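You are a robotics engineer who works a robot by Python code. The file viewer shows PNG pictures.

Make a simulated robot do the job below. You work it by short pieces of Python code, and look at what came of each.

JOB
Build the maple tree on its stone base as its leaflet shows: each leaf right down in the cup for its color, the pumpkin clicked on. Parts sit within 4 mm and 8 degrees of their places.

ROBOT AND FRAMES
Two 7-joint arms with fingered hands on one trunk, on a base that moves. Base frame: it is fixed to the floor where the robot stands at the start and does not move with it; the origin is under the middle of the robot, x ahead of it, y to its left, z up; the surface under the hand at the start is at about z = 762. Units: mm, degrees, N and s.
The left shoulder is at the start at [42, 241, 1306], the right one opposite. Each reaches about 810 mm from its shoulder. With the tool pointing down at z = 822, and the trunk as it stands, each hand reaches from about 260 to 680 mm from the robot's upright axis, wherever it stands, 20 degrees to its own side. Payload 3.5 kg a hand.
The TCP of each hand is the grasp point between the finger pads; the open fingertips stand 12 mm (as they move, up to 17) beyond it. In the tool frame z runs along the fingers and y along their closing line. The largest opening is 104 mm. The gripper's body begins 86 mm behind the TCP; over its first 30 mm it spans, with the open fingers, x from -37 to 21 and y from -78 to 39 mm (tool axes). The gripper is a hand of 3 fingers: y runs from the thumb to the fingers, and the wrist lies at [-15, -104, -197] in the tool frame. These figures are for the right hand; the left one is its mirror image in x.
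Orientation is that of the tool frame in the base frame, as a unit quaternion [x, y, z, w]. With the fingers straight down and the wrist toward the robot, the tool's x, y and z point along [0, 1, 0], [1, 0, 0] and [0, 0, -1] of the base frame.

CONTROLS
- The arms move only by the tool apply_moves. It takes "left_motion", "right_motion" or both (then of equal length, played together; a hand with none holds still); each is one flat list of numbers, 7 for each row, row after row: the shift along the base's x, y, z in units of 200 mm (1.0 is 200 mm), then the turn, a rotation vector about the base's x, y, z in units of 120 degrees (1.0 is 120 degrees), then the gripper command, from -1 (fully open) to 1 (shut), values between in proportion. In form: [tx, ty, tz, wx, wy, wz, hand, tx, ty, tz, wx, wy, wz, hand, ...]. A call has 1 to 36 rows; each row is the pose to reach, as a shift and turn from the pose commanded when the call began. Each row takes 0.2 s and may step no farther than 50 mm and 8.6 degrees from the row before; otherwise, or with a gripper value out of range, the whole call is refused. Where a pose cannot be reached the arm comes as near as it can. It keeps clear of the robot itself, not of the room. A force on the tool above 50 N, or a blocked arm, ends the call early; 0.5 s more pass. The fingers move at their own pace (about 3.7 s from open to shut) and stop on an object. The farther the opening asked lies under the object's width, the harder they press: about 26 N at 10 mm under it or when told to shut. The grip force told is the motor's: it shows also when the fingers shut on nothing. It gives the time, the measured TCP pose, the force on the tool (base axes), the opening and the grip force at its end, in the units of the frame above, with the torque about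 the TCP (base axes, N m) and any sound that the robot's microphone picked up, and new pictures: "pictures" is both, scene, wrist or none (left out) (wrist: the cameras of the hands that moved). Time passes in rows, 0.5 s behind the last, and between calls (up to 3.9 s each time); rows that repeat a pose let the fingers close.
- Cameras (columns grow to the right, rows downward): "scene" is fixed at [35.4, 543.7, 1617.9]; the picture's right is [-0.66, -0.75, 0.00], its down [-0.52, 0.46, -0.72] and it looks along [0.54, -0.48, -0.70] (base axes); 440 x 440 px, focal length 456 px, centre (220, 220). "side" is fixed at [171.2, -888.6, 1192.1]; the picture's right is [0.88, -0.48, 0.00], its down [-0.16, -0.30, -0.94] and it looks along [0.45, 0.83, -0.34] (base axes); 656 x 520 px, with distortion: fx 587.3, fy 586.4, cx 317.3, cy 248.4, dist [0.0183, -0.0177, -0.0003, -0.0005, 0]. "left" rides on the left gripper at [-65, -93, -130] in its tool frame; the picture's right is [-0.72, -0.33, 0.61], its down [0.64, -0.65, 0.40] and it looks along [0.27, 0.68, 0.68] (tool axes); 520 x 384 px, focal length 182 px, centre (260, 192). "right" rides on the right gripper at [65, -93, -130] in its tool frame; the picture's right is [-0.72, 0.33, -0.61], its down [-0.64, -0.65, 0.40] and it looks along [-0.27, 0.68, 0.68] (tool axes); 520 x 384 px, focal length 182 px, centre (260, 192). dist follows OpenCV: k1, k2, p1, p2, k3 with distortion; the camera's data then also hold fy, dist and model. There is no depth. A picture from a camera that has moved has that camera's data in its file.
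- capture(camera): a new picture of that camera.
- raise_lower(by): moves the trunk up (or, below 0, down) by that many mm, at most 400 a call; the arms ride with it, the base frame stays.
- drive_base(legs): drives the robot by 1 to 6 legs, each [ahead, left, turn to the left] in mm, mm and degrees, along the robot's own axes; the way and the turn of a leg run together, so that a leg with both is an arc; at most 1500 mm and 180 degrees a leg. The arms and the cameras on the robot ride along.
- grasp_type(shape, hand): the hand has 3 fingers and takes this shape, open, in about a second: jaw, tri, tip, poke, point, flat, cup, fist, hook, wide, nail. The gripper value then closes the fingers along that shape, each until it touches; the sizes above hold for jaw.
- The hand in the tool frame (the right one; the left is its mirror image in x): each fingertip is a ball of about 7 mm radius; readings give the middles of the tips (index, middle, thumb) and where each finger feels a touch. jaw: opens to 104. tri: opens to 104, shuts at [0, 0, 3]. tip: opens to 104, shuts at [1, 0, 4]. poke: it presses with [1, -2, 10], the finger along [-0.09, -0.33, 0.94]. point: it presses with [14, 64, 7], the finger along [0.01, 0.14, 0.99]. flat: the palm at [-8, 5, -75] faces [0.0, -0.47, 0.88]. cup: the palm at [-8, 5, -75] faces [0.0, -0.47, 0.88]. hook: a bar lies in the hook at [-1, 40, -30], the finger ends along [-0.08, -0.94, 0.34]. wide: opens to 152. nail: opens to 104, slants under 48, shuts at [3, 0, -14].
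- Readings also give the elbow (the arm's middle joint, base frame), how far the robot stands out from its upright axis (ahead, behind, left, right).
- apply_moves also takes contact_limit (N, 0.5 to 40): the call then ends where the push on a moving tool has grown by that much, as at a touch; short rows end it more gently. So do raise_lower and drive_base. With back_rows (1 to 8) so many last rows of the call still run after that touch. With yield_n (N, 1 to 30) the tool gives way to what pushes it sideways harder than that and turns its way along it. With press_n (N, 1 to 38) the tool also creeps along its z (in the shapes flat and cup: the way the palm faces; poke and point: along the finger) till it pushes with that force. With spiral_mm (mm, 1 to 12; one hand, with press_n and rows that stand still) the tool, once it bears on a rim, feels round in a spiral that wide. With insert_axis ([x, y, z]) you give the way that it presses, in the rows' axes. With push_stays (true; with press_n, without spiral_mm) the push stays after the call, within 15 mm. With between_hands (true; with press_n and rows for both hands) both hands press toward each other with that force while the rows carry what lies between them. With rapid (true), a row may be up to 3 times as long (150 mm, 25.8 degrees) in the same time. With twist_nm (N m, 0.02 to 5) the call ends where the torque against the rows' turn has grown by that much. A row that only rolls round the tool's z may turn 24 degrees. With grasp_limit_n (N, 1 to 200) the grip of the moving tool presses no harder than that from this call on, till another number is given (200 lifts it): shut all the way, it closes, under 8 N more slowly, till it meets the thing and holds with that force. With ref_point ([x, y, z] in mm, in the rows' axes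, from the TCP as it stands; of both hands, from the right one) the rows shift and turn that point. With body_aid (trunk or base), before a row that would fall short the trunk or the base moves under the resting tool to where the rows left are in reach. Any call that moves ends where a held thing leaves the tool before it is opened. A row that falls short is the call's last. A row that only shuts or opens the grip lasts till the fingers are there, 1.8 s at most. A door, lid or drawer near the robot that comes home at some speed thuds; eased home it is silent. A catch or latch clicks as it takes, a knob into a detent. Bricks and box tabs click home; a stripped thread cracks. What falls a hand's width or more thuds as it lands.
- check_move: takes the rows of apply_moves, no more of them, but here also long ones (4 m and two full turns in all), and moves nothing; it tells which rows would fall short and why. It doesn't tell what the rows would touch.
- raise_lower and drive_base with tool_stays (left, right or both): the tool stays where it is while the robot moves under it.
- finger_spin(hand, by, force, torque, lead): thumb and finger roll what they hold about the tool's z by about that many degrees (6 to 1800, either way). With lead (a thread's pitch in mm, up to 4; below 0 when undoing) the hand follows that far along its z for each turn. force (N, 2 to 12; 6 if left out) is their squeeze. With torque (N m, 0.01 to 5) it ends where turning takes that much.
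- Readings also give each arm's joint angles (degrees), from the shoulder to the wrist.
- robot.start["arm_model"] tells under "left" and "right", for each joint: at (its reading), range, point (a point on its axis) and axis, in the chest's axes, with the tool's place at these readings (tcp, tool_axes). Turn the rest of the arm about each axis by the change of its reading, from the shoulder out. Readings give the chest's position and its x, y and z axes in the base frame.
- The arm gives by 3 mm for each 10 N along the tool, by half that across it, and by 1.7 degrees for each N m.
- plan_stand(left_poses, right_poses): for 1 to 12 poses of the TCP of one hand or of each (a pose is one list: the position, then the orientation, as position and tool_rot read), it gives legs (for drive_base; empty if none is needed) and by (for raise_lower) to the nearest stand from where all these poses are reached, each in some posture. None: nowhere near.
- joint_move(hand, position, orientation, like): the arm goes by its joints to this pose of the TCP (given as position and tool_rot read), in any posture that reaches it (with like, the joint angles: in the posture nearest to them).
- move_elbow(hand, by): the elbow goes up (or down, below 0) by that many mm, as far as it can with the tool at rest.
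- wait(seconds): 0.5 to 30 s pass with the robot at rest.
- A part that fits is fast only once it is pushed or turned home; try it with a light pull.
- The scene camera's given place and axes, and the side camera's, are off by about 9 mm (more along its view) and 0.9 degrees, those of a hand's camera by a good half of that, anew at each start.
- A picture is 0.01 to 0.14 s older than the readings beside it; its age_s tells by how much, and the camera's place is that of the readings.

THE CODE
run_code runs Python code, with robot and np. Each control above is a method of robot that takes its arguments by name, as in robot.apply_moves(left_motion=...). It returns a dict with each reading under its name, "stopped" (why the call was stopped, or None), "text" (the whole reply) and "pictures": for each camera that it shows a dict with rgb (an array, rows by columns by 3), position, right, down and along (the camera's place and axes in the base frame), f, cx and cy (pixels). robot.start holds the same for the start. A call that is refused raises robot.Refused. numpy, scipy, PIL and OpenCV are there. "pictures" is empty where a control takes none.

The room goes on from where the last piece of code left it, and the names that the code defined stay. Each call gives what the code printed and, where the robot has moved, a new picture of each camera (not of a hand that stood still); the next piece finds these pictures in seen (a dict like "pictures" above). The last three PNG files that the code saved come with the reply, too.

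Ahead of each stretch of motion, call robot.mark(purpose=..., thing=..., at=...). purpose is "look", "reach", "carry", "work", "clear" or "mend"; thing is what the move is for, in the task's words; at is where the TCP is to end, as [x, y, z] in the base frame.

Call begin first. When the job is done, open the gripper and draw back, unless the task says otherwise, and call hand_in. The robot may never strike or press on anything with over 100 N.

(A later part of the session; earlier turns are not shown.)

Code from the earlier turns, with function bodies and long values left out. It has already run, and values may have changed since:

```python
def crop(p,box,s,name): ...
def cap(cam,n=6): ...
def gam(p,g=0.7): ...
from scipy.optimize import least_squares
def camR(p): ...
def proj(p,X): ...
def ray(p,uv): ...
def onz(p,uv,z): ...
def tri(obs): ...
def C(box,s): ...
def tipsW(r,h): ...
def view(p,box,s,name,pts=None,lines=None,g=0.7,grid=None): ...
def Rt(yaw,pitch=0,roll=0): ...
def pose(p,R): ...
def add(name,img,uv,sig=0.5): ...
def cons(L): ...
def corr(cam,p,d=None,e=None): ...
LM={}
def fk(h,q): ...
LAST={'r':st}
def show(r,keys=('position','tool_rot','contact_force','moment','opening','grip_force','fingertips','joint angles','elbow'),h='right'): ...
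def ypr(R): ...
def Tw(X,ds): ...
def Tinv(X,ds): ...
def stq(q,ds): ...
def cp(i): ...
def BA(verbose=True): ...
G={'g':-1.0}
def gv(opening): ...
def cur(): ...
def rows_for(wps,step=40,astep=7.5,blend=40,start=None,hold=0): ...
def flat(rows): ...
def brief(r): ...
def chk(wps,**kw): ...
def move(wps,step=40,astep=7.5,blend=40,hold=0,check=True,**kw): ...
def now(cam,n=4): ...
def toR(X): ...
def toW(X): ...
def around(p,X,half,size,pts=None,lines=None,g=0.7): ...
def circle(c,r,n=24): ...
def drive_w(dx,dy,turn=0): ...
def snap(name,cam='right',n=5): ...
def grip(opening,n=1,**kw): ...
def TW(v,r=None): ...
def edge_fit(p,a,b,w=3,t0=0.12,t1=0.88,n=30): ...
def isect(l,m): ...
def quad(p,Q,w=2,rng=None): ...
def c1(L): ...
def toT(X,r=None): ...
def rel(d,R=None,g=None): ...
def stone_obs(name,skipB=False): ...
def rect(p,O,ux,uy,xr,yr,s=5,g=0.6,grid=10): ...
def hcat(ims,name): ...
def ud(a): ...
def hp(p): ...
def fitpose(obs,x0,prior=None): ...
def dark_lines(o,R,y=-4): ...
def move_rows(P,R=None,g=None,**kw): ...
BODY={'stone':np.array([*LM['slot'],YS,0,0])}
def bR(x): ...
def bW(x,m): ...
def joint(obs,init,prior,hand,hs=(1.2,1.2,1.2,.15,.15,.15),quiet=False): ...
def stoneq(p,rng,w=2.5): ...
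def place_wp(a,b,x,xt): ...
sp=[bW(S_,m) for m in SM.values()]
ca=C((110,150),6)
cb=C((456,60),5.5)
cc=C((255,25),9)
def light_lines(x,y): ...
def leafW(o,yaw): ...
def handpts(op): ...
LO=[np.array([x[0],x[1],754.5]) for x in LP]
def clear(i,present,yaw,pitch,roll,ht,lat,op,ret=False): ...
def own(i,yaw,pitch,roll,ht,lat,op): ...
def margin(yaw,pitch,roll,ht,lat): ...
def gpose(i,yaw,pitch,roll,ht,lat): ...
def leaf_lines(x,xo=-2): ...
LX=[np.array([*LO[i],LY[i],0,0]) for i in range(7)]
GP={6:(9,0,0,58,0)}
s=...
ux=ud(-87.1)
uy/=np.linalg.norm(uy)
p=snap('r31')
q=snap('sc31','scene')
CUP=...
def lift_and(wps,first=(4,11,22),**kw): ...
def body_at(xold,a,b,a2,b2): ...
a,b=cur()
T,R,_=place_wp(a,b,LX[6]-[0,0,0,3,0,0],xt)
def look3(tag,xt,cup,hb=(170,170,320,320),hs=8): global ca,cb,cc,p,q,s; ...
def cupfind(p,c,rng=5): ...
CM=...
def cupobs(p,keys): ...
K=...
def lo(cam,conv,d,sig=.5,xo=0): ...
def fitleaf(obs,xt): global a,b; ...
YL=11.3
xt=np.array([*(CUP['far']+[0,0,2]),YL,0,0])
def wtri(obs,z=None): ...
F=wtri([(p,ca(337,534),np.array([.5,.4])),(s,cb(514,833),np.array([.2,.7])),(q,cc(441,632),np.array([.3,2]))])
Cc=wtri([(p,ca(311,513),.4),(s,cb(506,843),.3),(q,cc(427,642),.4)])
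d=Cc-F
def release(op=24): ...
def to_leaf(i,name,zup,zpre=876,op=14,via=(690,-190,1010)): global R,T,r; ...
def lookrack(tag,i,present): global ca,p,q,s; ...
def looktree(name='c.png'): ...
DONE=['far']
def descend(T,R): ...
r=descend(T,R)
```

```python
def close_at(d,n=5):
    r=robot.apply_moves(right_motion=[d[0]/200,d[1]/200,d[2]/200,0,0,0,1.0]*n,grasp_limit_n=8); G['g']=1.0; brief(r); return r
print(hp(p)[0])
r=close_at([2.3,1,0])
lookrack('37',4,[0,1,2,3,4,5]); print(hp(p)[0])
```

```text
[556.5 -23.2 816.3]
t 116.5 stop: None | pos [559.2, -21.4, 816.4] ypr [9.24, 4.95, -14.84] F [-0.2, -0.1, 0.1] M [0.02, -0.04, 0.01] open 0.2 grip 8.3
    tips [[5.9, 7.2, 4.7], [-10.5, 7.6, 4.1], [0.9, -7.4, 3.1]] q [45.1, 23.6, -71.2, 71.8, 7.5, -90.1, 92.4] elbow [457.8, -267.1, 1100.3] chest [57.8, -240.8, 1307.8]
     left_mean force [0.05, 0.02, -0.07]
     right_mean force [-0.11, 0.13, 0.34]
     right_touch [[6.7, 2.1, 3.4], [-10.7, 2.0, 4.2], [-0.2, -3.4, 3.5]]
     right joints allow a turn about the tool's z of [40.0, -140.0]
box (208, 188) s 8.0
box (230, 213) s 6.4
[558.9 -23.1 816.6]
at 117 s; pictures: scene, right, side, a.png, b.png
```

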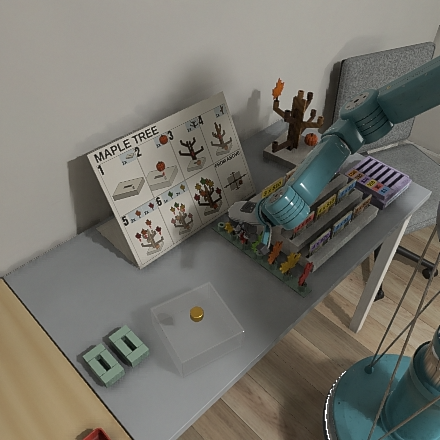

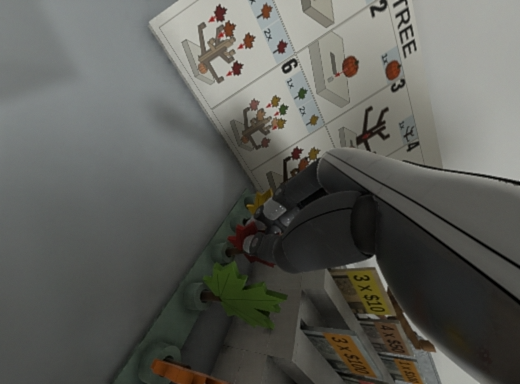

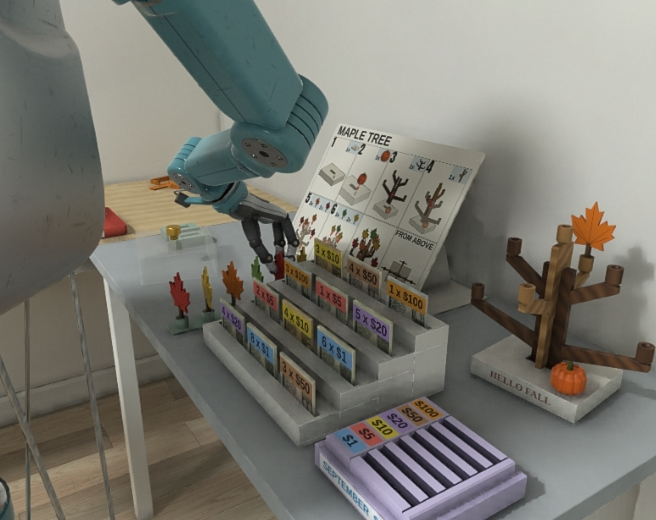

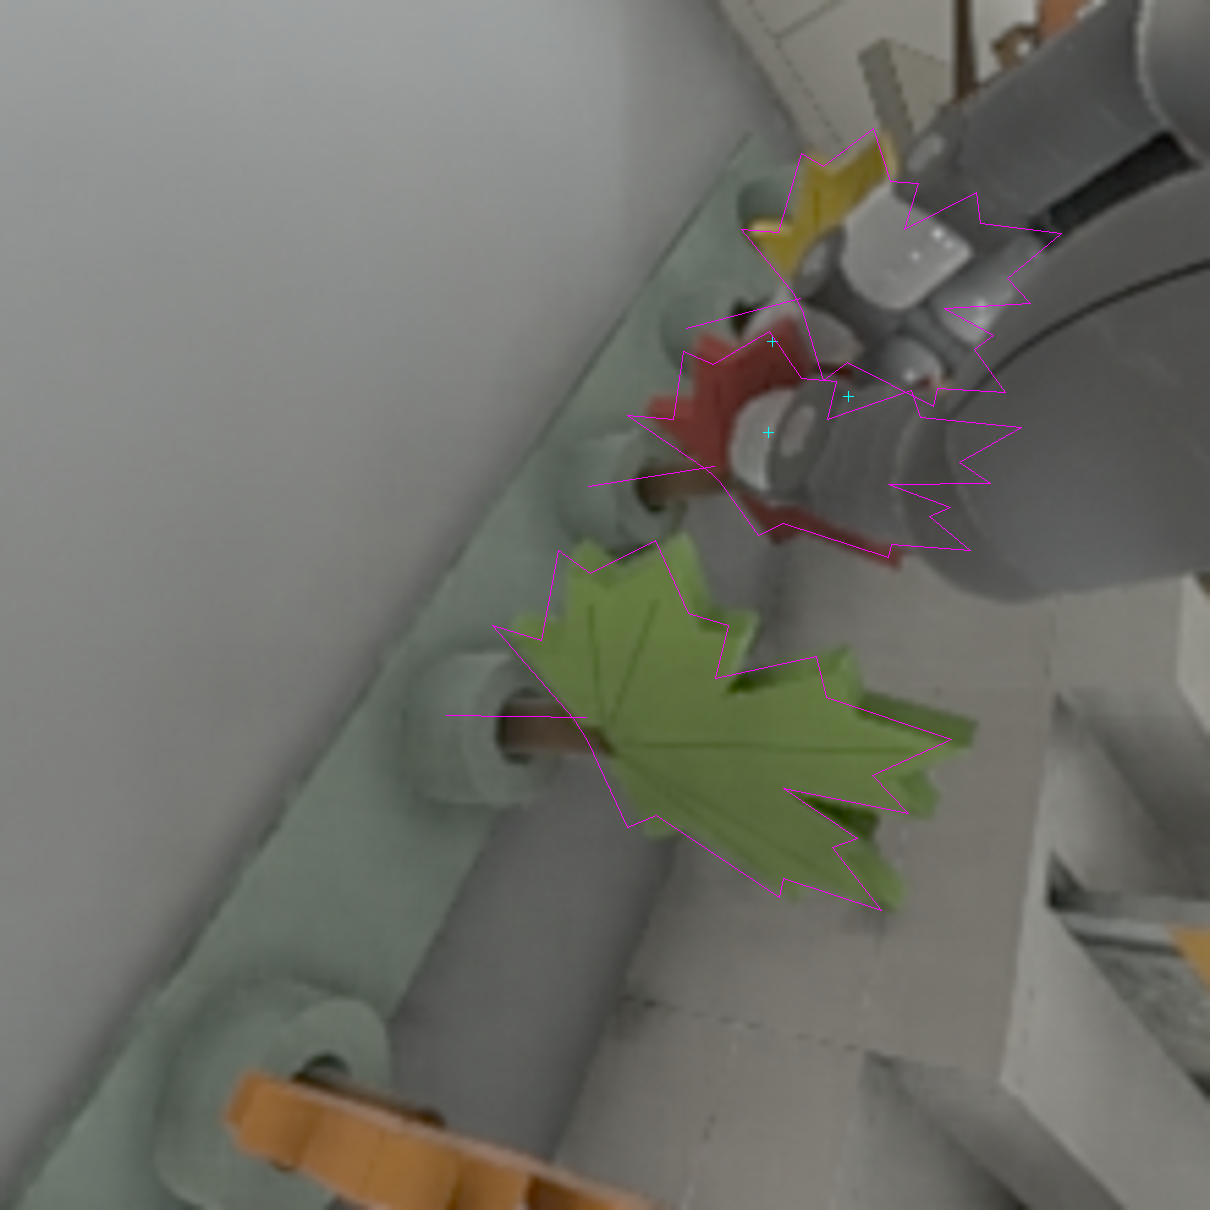

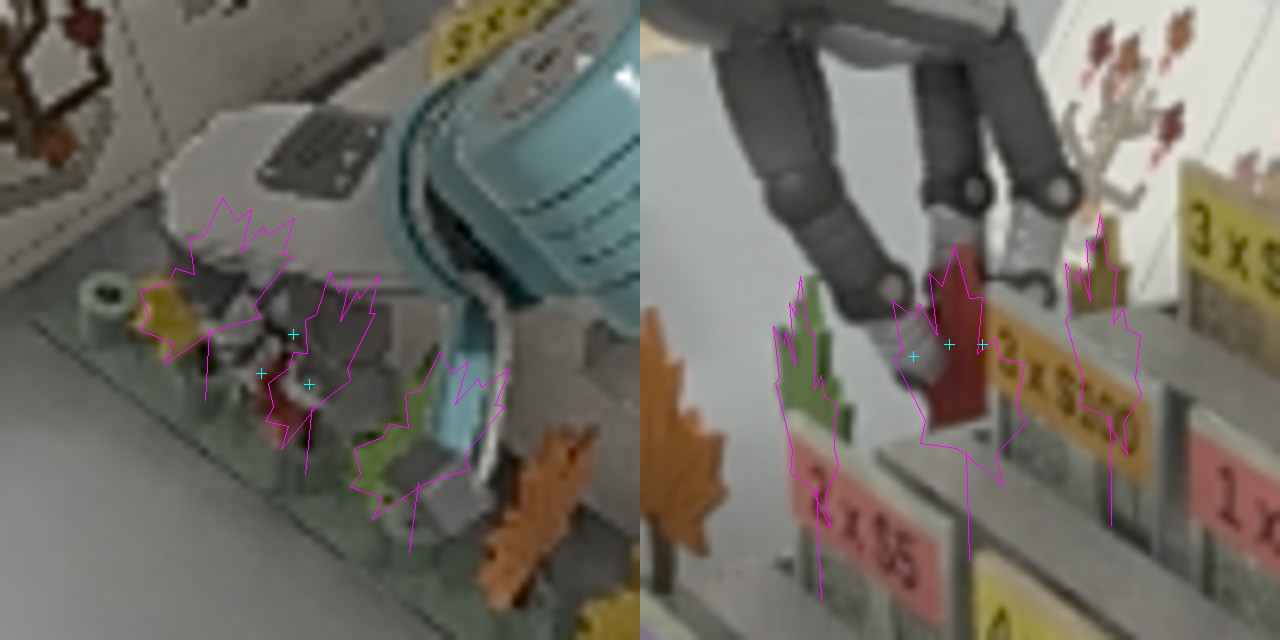

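```python
def carry(i,cup,name,zc,vias=(),dz=14,dyaw=0):
    global xt,r,T,R
    a,b=cur(); xl=LX[i].copy(); xl[3]=ypr(b)[0]-1.5+dyaw
    xt=np.array([*(CUP[cup]+[0,0,dz]),YL,0,0]); T,R,_=place_wp(a,b,xl,xt); print(T,ypr(R))
    robot.mark(purpose='carry',thing=name,at=[float(T[0]),float(T[1]),float(T[2]-dz-18)])
    r=lift_and([([a[0],a[1],975],None,None)]+[(v,R,None) for v in vias]+[([T[0],T[1],zc],R,None),(T,None,None)],step=40,blend=30)
carry(4,'ll','red leaf',985)
look3('38',xt,'ll',(190,200,300,300),10)
```

```text
[ 740.2 -304.2  929.8] [12.8, 4.95, -14.84]
t 120.6 stop: None | pos [738.0, -305.3, 929.8] ypr [12.38, 4.46, -14.88] F [0.0, 0.8, -0.1] M [0.02, -0.01, -0.02] open 0.2 grip 8.4
    tips [[5.9, 7.2, 4.7], [-11.1, 7.6, 3.9], [0.9, -7.4, 3.1]] q [29.0, 83.9, -58.5, 103.0, 24.8, -61.6, 83.7] elbow [522.8, -515.9, 1262.1] chest [57.7, -240.9, 1307.8]
     right_touch [[6.4, 1.8, 3.5], [-11.1, 2.1, 2.9], [-0.2, -1.6, 3.7]]
     right joints allow a turn about the tool's z of [140.0, -40.0]
box (426, 203) s 10.0
box (248, 103) s 16.0
at 121 s; pictures: scene, right, side, a.png, b.png, c.png
```

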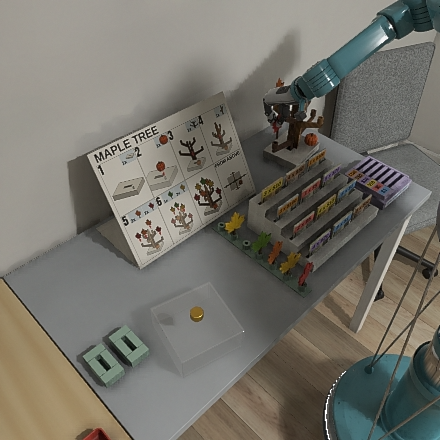

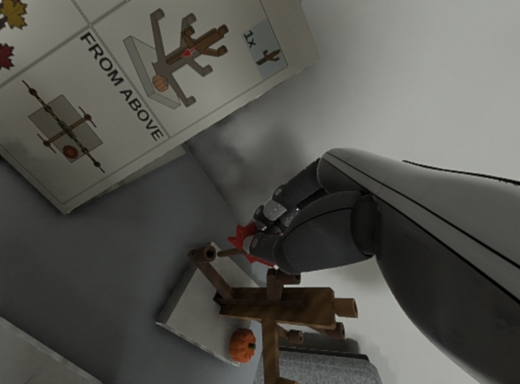

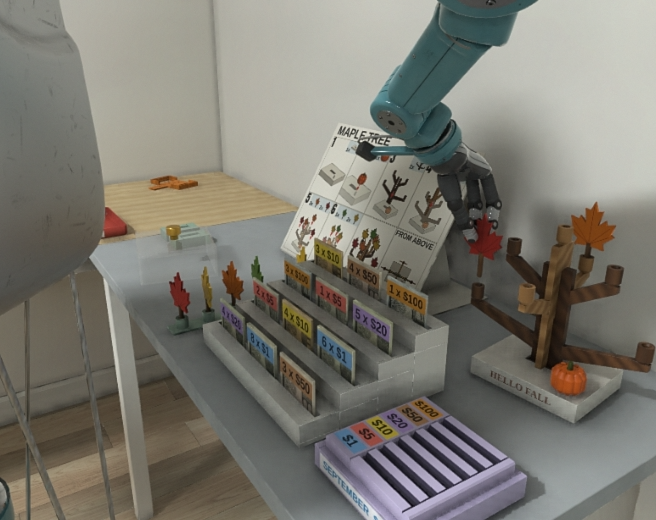

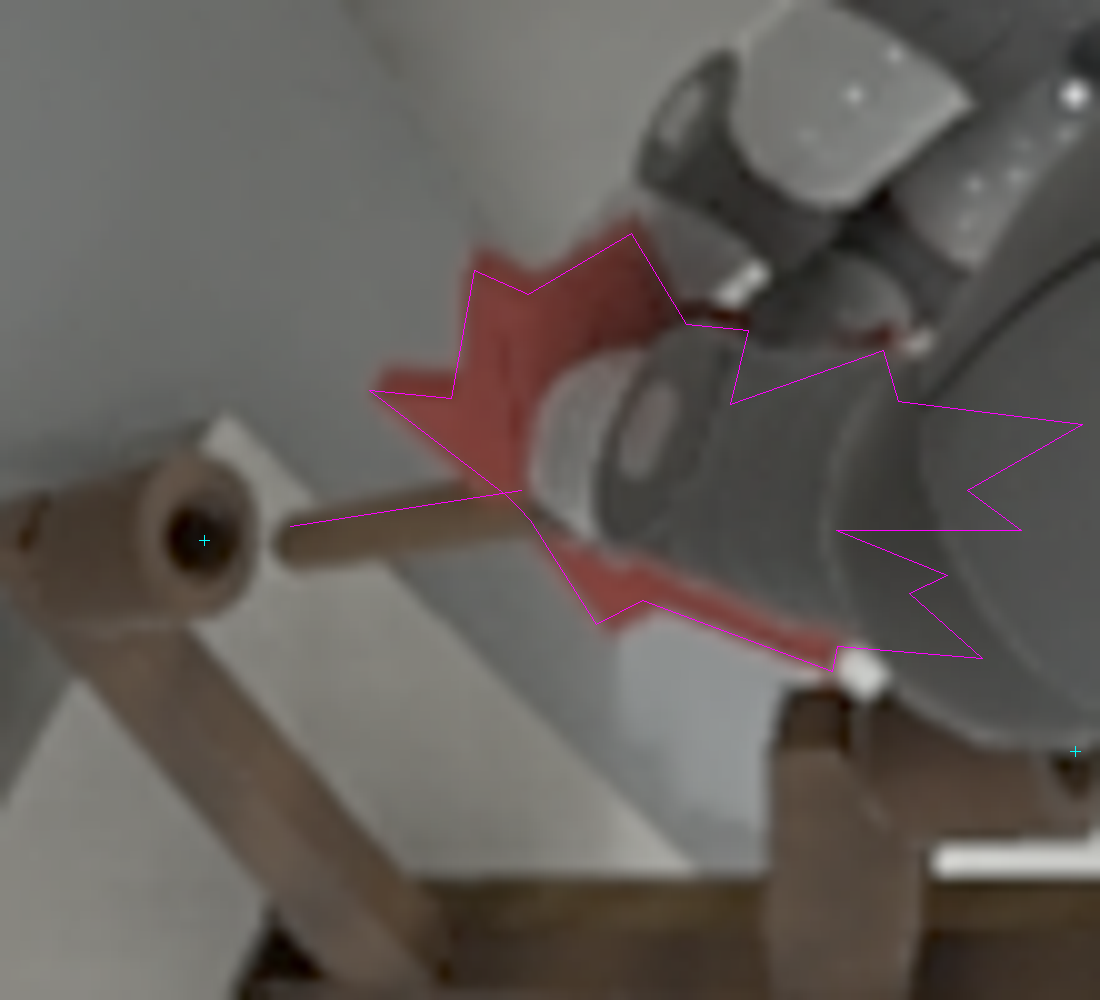

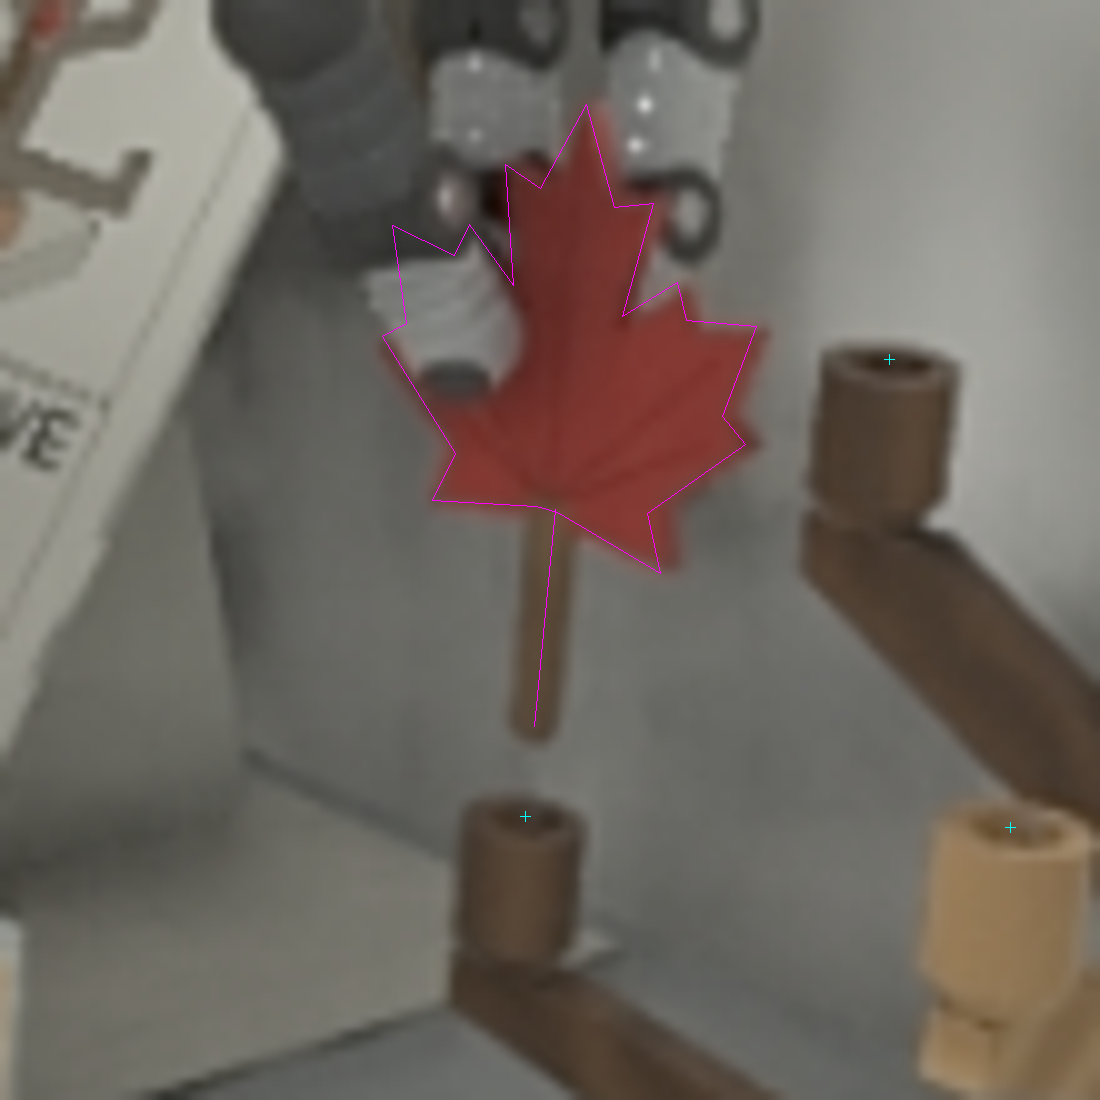

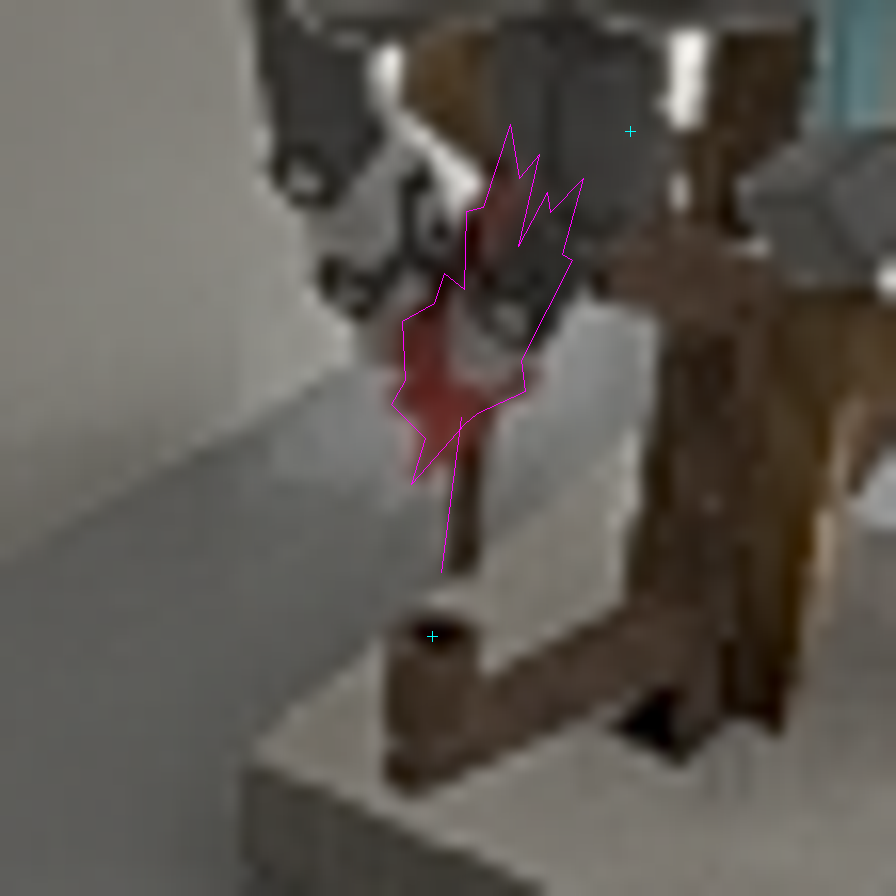

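```python
def co_(cam,conv,d,sig=.4): return [(cam,*CM[k],conv(*uv),sig) for k,uv in d.items()]
obs=co_('h',ca,dict(ll=(201,537)))+co_(s,cb,dict(ll=(526,816),hl=(890,363),near=(1012,827)),.3)+co_(q,cc,dict(ll=(434,634)))
obs+=lo('h',ca,dict(lA=(636,232),lB=(474,266),lC=(370,390),rC=(607,637),rB=(835,673)),.8,-2.1)+lo('h',ca,dict(foot=(293,545)),.6)
obs+=lo(s,cb,dict(lB=(387,340),lC=(433,507),rA=(770,327),rB=(761,447),rC=(672,574),top=(598,100),foot=(532,733)))+lo(q,cc,dict(foot=(461,570),lC=(409,482),rC=(537,380)))
h=fitleaf(obs,xt); print(CUP['ll'])
hcat([view(h,(190,200,300,300),6,None,lines=leaf_lines(BODY['leaf'])+[circle(CUP['ll'],9)],g=.55),rect(p,LM['lfG'],ux,uy,(150,265),(-125,10),6,g=0.55,grid=None)],'a.png')
```

```text
res [0.8, -0.5, -0.5, 0.5, -0.1, -0.4, -0.0, 0.0, 0.5, 0.4, -0.3, -0.2, 0.2, 0.9, 0.0, 1.3, -0.6, -0.4, 0.7, 0.1, -0.7, -0.2, 0.9, -0.1, 1.6, -0.6, -0.2, -0.7, -0.9, -1.0, -0.5, -0.2, 0.3, 0.4, 0.3, 0.2, -0.5, 0.7, 0.7, -0.1, -1.1, 0.9]
hand d [-0.18, 1.41, 0.13, 0.01, -0.02, -0.01]
dark [765.15, -430.62, 757.32, -78.73, 0.17, 0.11] sd [0.38, 0.32, 0.28, 0.31, 0.17, 0.3]
light [764.46, -430.37, 777.45, -167.82, -0.12, -0.27] sd [0.58, 0.58, 0.38, 0.87, 0.23, 0.44]
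leaf [740.9, -319.74, 867.94, 11.38, 1.75, -0.66] sd [0.43, 0.4, 0.28, 0.69, 0.48, 0.33]
hand [ 738.4 -305.3  928.3] [12.51, 4.7, -14.82]
[ 742.5 -318.1  854. ]
at 121 s; pictures: a.png
```

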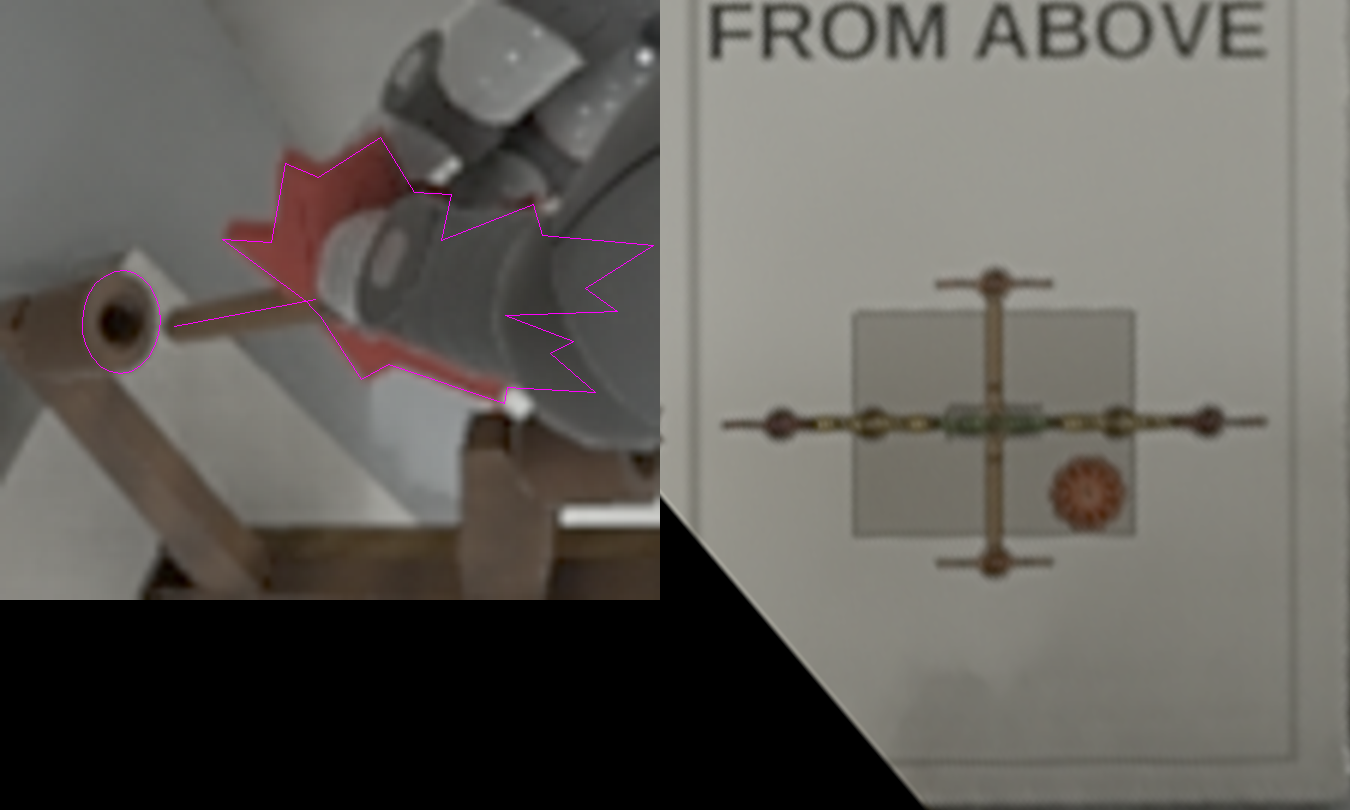

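```python
import inspect
print(cur()); print(a,b if not hasattr(b,'as_quat') else b.as_quat()); print(BODY); print(CUP); print(GP)
```

```text
(array([ 738. , -305.3,  929.8]), Rotation.from_matrix(array([[-0.2,  1. ,  0.1],
                            [ 0.9,  0.2, -0.2],
                            [-0.3,  0.1, -1. ]])))
[ 738.4 -305.3  928.3] [ 0.6  0.8 -0.   0.1]
{'stone': array([ 765.3, -430.7,  777.3,   11.3,    0. ,   -0. ]), 'dark': array([ 765.2, -430.6,  757.3,  -78.7,    0.2,    0.1]), 'light': array([ 764.5, -430.4,  777.4, -167.8,   -0.1,   -0.3]), 'leaf': array([ 740.9, -319.7,  867.9,   11.4,    1.8,   -0.7])}
{'far': array([ 838.2, -415.1,  911.8]), 'near': array([ 691.6, -446.8,  912.1]), 'top': array([ 765.1, -431.2,  970.1]), 'hl': array([ 752. , -366.2,  936. ]), 'hr': array([ 777.9, -496.2,  935.6]), 'll': array([ 742.5, -318.1,  854. ]), 'lr': array([ 787.5, -543.8,  853.3])}
{6: (9, 0, 0, 58, 0), 4: (9, 5, -15, 60, 12)}
at 121 s; pictures: none, as the robot has not moved
```

```python
xt=np.array([*(CUP['ll']+[0,0,2]),YL,0,0]); w=place_wp(a,b,BODY['leaf'],xt); print(w[0],ypr(w[1]))
r=move([w],step=7,blend=1)
look3('39',xt,'ll',(190,200,300,300),10)
```

```text
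[ 738.  -304.7  918. ] [12.23, 6.23, -14.24]
t 121.6 stop: None | pos [738.6, -304.6, 917.9] ypr [12.34, 6.44, -14.03] F [0.7, -0.6, 0.5] M [-0.02, 0.0, 0.0] open 0.2 grip 7.8
    tips [[5.9, 7.2, 4.7], [-11.2, 8.0, 2.7], [0.9, -7.4, 3.1]] q [27.4, 82.8, -59.2, 102.2, 20.5, -60.3, 87.7] elbow [521.7, -514.7, 1257.6] chest [57.7, -240.9, 1307.8]
     right_touch [[6.2, 2.3, 4.1], [-11.8, 1.5, 2.7], [0.5, -1.5, 3.5]]
     right joints allow a turn about the tool's z of [150.0, -40.0]
box (425, 203) s 10.0
box (248, 103) s 16.0
at 122 s; pictures: scene, right, side, a.png, b.png, c.png
```

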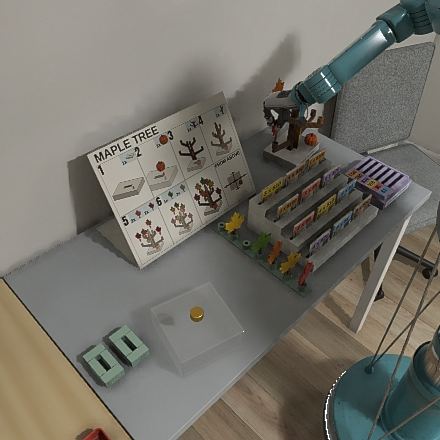

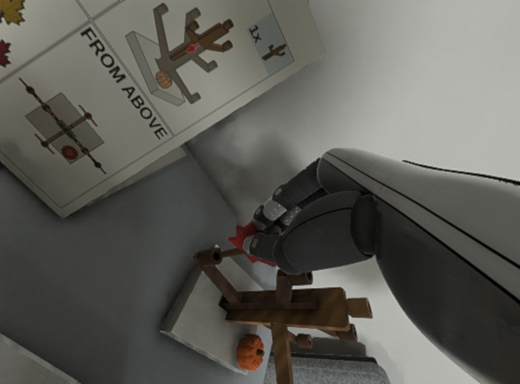

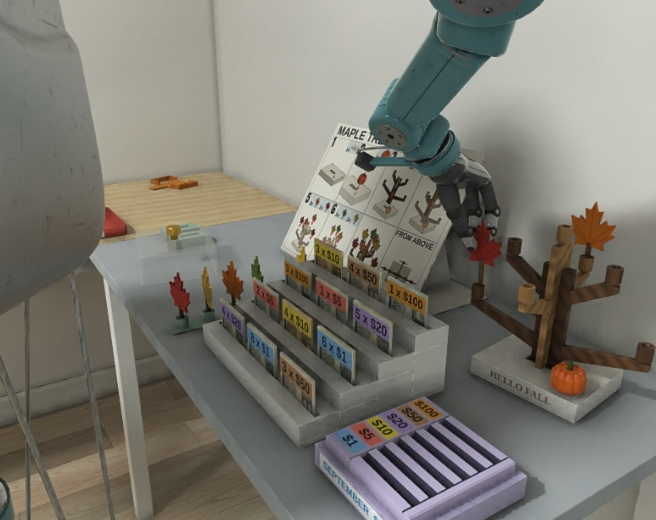

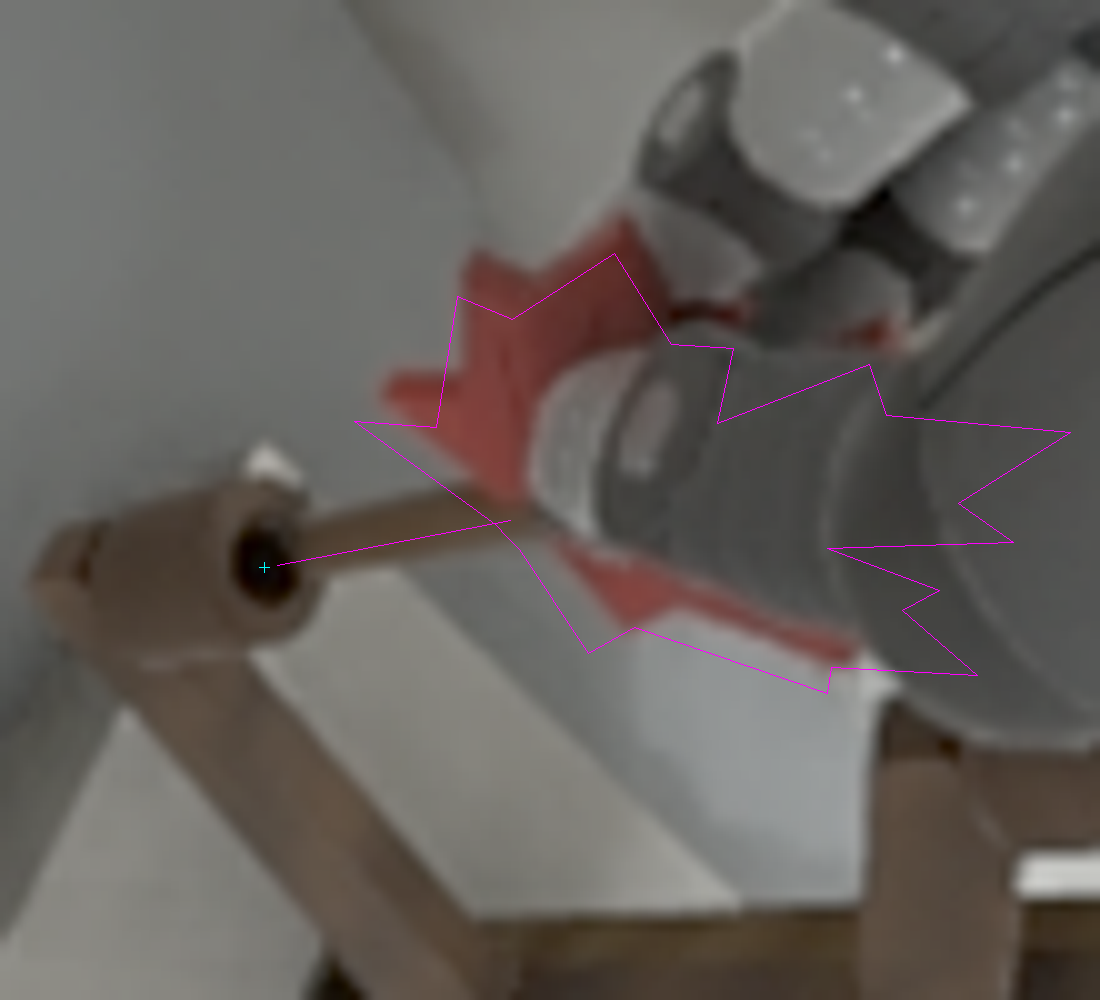

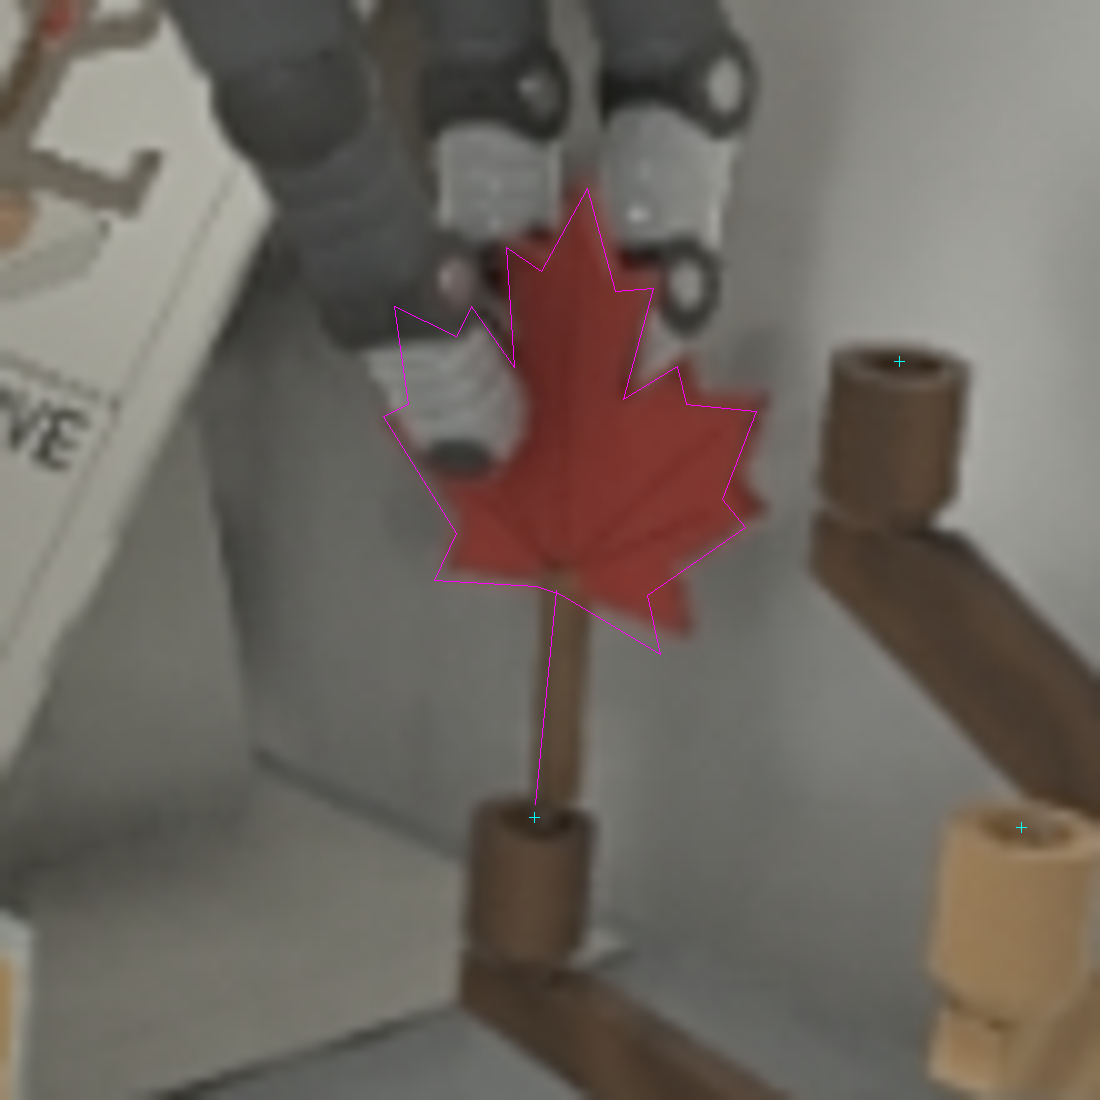

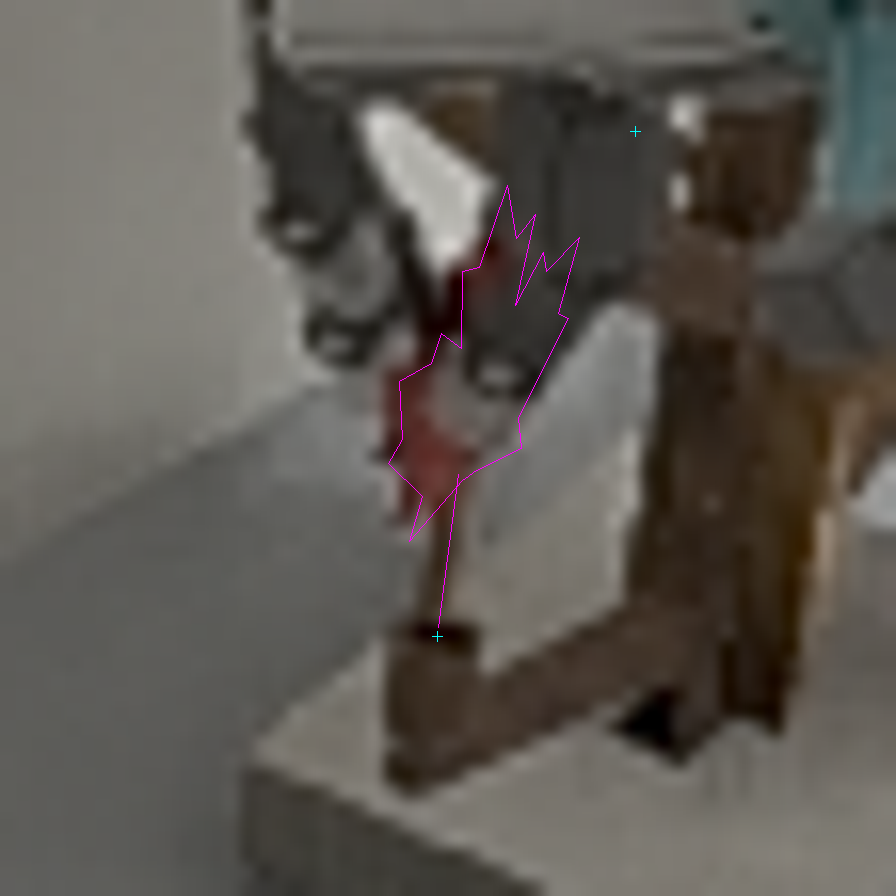

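```python
print(K)
for k in K:
    X=bW(xt,[0,*K[k]])
    print(k, np.round((proj(p,X)[0]-[190,200]+.5)*10), np.round((proj(s,X)[0]-[425,203]+.5)*10))
```

```text
{'lA': [29.8, 68.3], 'lB': [30, 51.5], 'lC': [19, 29.5], 'rA': [-29.8, 68.3], 'rB': [-30, 51.5], 'rC': [-19, 29.5], 'top': [0, 93], 'foot': [0, 0], 'neck': [0, 33]}
lA [626. 240.] [408. 309.]
lB [470. 283.] [398. 419.]
lC [368. 410.] [448. 582.]
rA [986. 660.] [770. 414.]
rB [836. 680.] [759. 530.]
rC [600. 641.] [674. 656.]
top [1078.  417.] [601. 191.]
foot [282. 570.] [541. 810.]
neck [515. 525.] [561. 595.]
at 122 s; pictures: none, as the robot has not moved
```

```python
obs=lo('h',ca,dict(lA=(626,205),lB=(472,250),lC=(375,380),rB=(848,667),rC=(620,630)),.5,-1)+lo('h',ca,dict(foot=(300,553)),.6)
obs+=lo(s,cb,dict(rA=(773,392),rB=(768,514),rC=(693,638),top=(582,170),lC=(443,570)),.5,-1)+lo(s,cb,dict(foot=(556,802)),.5)
obs+=cupobs(p,['ll','hl'])+co_(s,cb,dict(ll=(534,817),hl=(900,361),near=(1021,828)))
h=fitleaf(obs,xt); print(CUP['ll'])
```

```text
ll [0.42, 0.2, -0.8]; hl [0.18, -0.2, -1.8]; 
res [-0.4, -0.2, 0.2, 0.7, 0.3, 1.8, 0.6, -1.1, -1.2, -0.7, 0.7, -0.3, -1.3, 0.1, -1.9, -0.8, -2.8, 0.5, 2.5, 1.0, 2.4, 0.8, 0.2, -1.0, -0.8, -0.6, 0.3, 0.4, 0.2, 0.1, 0.3, -0.0, 0.0, -0.0]
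hand d [0.02, 1.22, 0.45, -0.03, -0.01, 0.04]
dark [765.16, -430.64, 757.36, -78.64, 0.12, -0.1] sd [0.38, 0.35, 0.3, 0.35, 0.19, 0.27]
light [764.45, -430.37, 777.44, -167.84, -0.07, -0.27] sd [0.58, 0.58, 0.38, 0.89, 0.26, 0.44]
leaf [744.7, -319.85, 857.07, 10.05, 0.19, -2.05] sd [0.7, 0.66, 0.4, 0.55, 0.44, 0.3]
hand [ 739.8 -305.   917.6] [12.38, 6.53, -13.97]
[ 742.7 -318.   853.9]
at 122 s; pictures: none, as the robot has not moved
```

```python
dx,dy=-2.3,1.8
a0,_=cur(); robot.mark(purpose='work',thing='red leaf',at=[float(a0[0]+dx),float(a0[1]+dy),float(a0[2]-21)])
r=move_rows([[dx,dy,0],[dx,dy,-1]]+[[dx,dy,-z] for z in (3,6,9,12,15,18,21,24,27)],contact_limit=2.5)
xs=np.array([*(CUP['ll']-[0,0,18]),YL,0,0]); look3('40',xs,'ll',(190,200,300,300),10)
```

```text
t 124.1 stop: None | pos [739.6, -300.9, 893.6] ypr [12.33, 6.46, -13.87] F [-0.5, 0.9, 2.2] M [0.03, -0.02, 0.0] open 0.2 grip 8.3
    tips [[5.9, 7.2, 4.7], [-11.1, 7.4, 3.8], [0.9, -7.4, 3.1]] q [26.2, 79.0, -59.8, 98.6, 17.5, -59.4, 89.1] elbow [524.5, -507.7, 1240.1] chest [57.6, -240.7, 1307.9]
     right_touch [[6.1, 2.4, 3.9], [-10.9, 2.3, 3.0], [-0.3, -1.1, 4.2]]
     right joints allow a turn about the tool's z of [130.0, -40.0]
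box (426, 203) s 10.0
box (248, 103) s 16.0
at 124 s; pictures: scene, right, side, a.png, b.png, c.png
```

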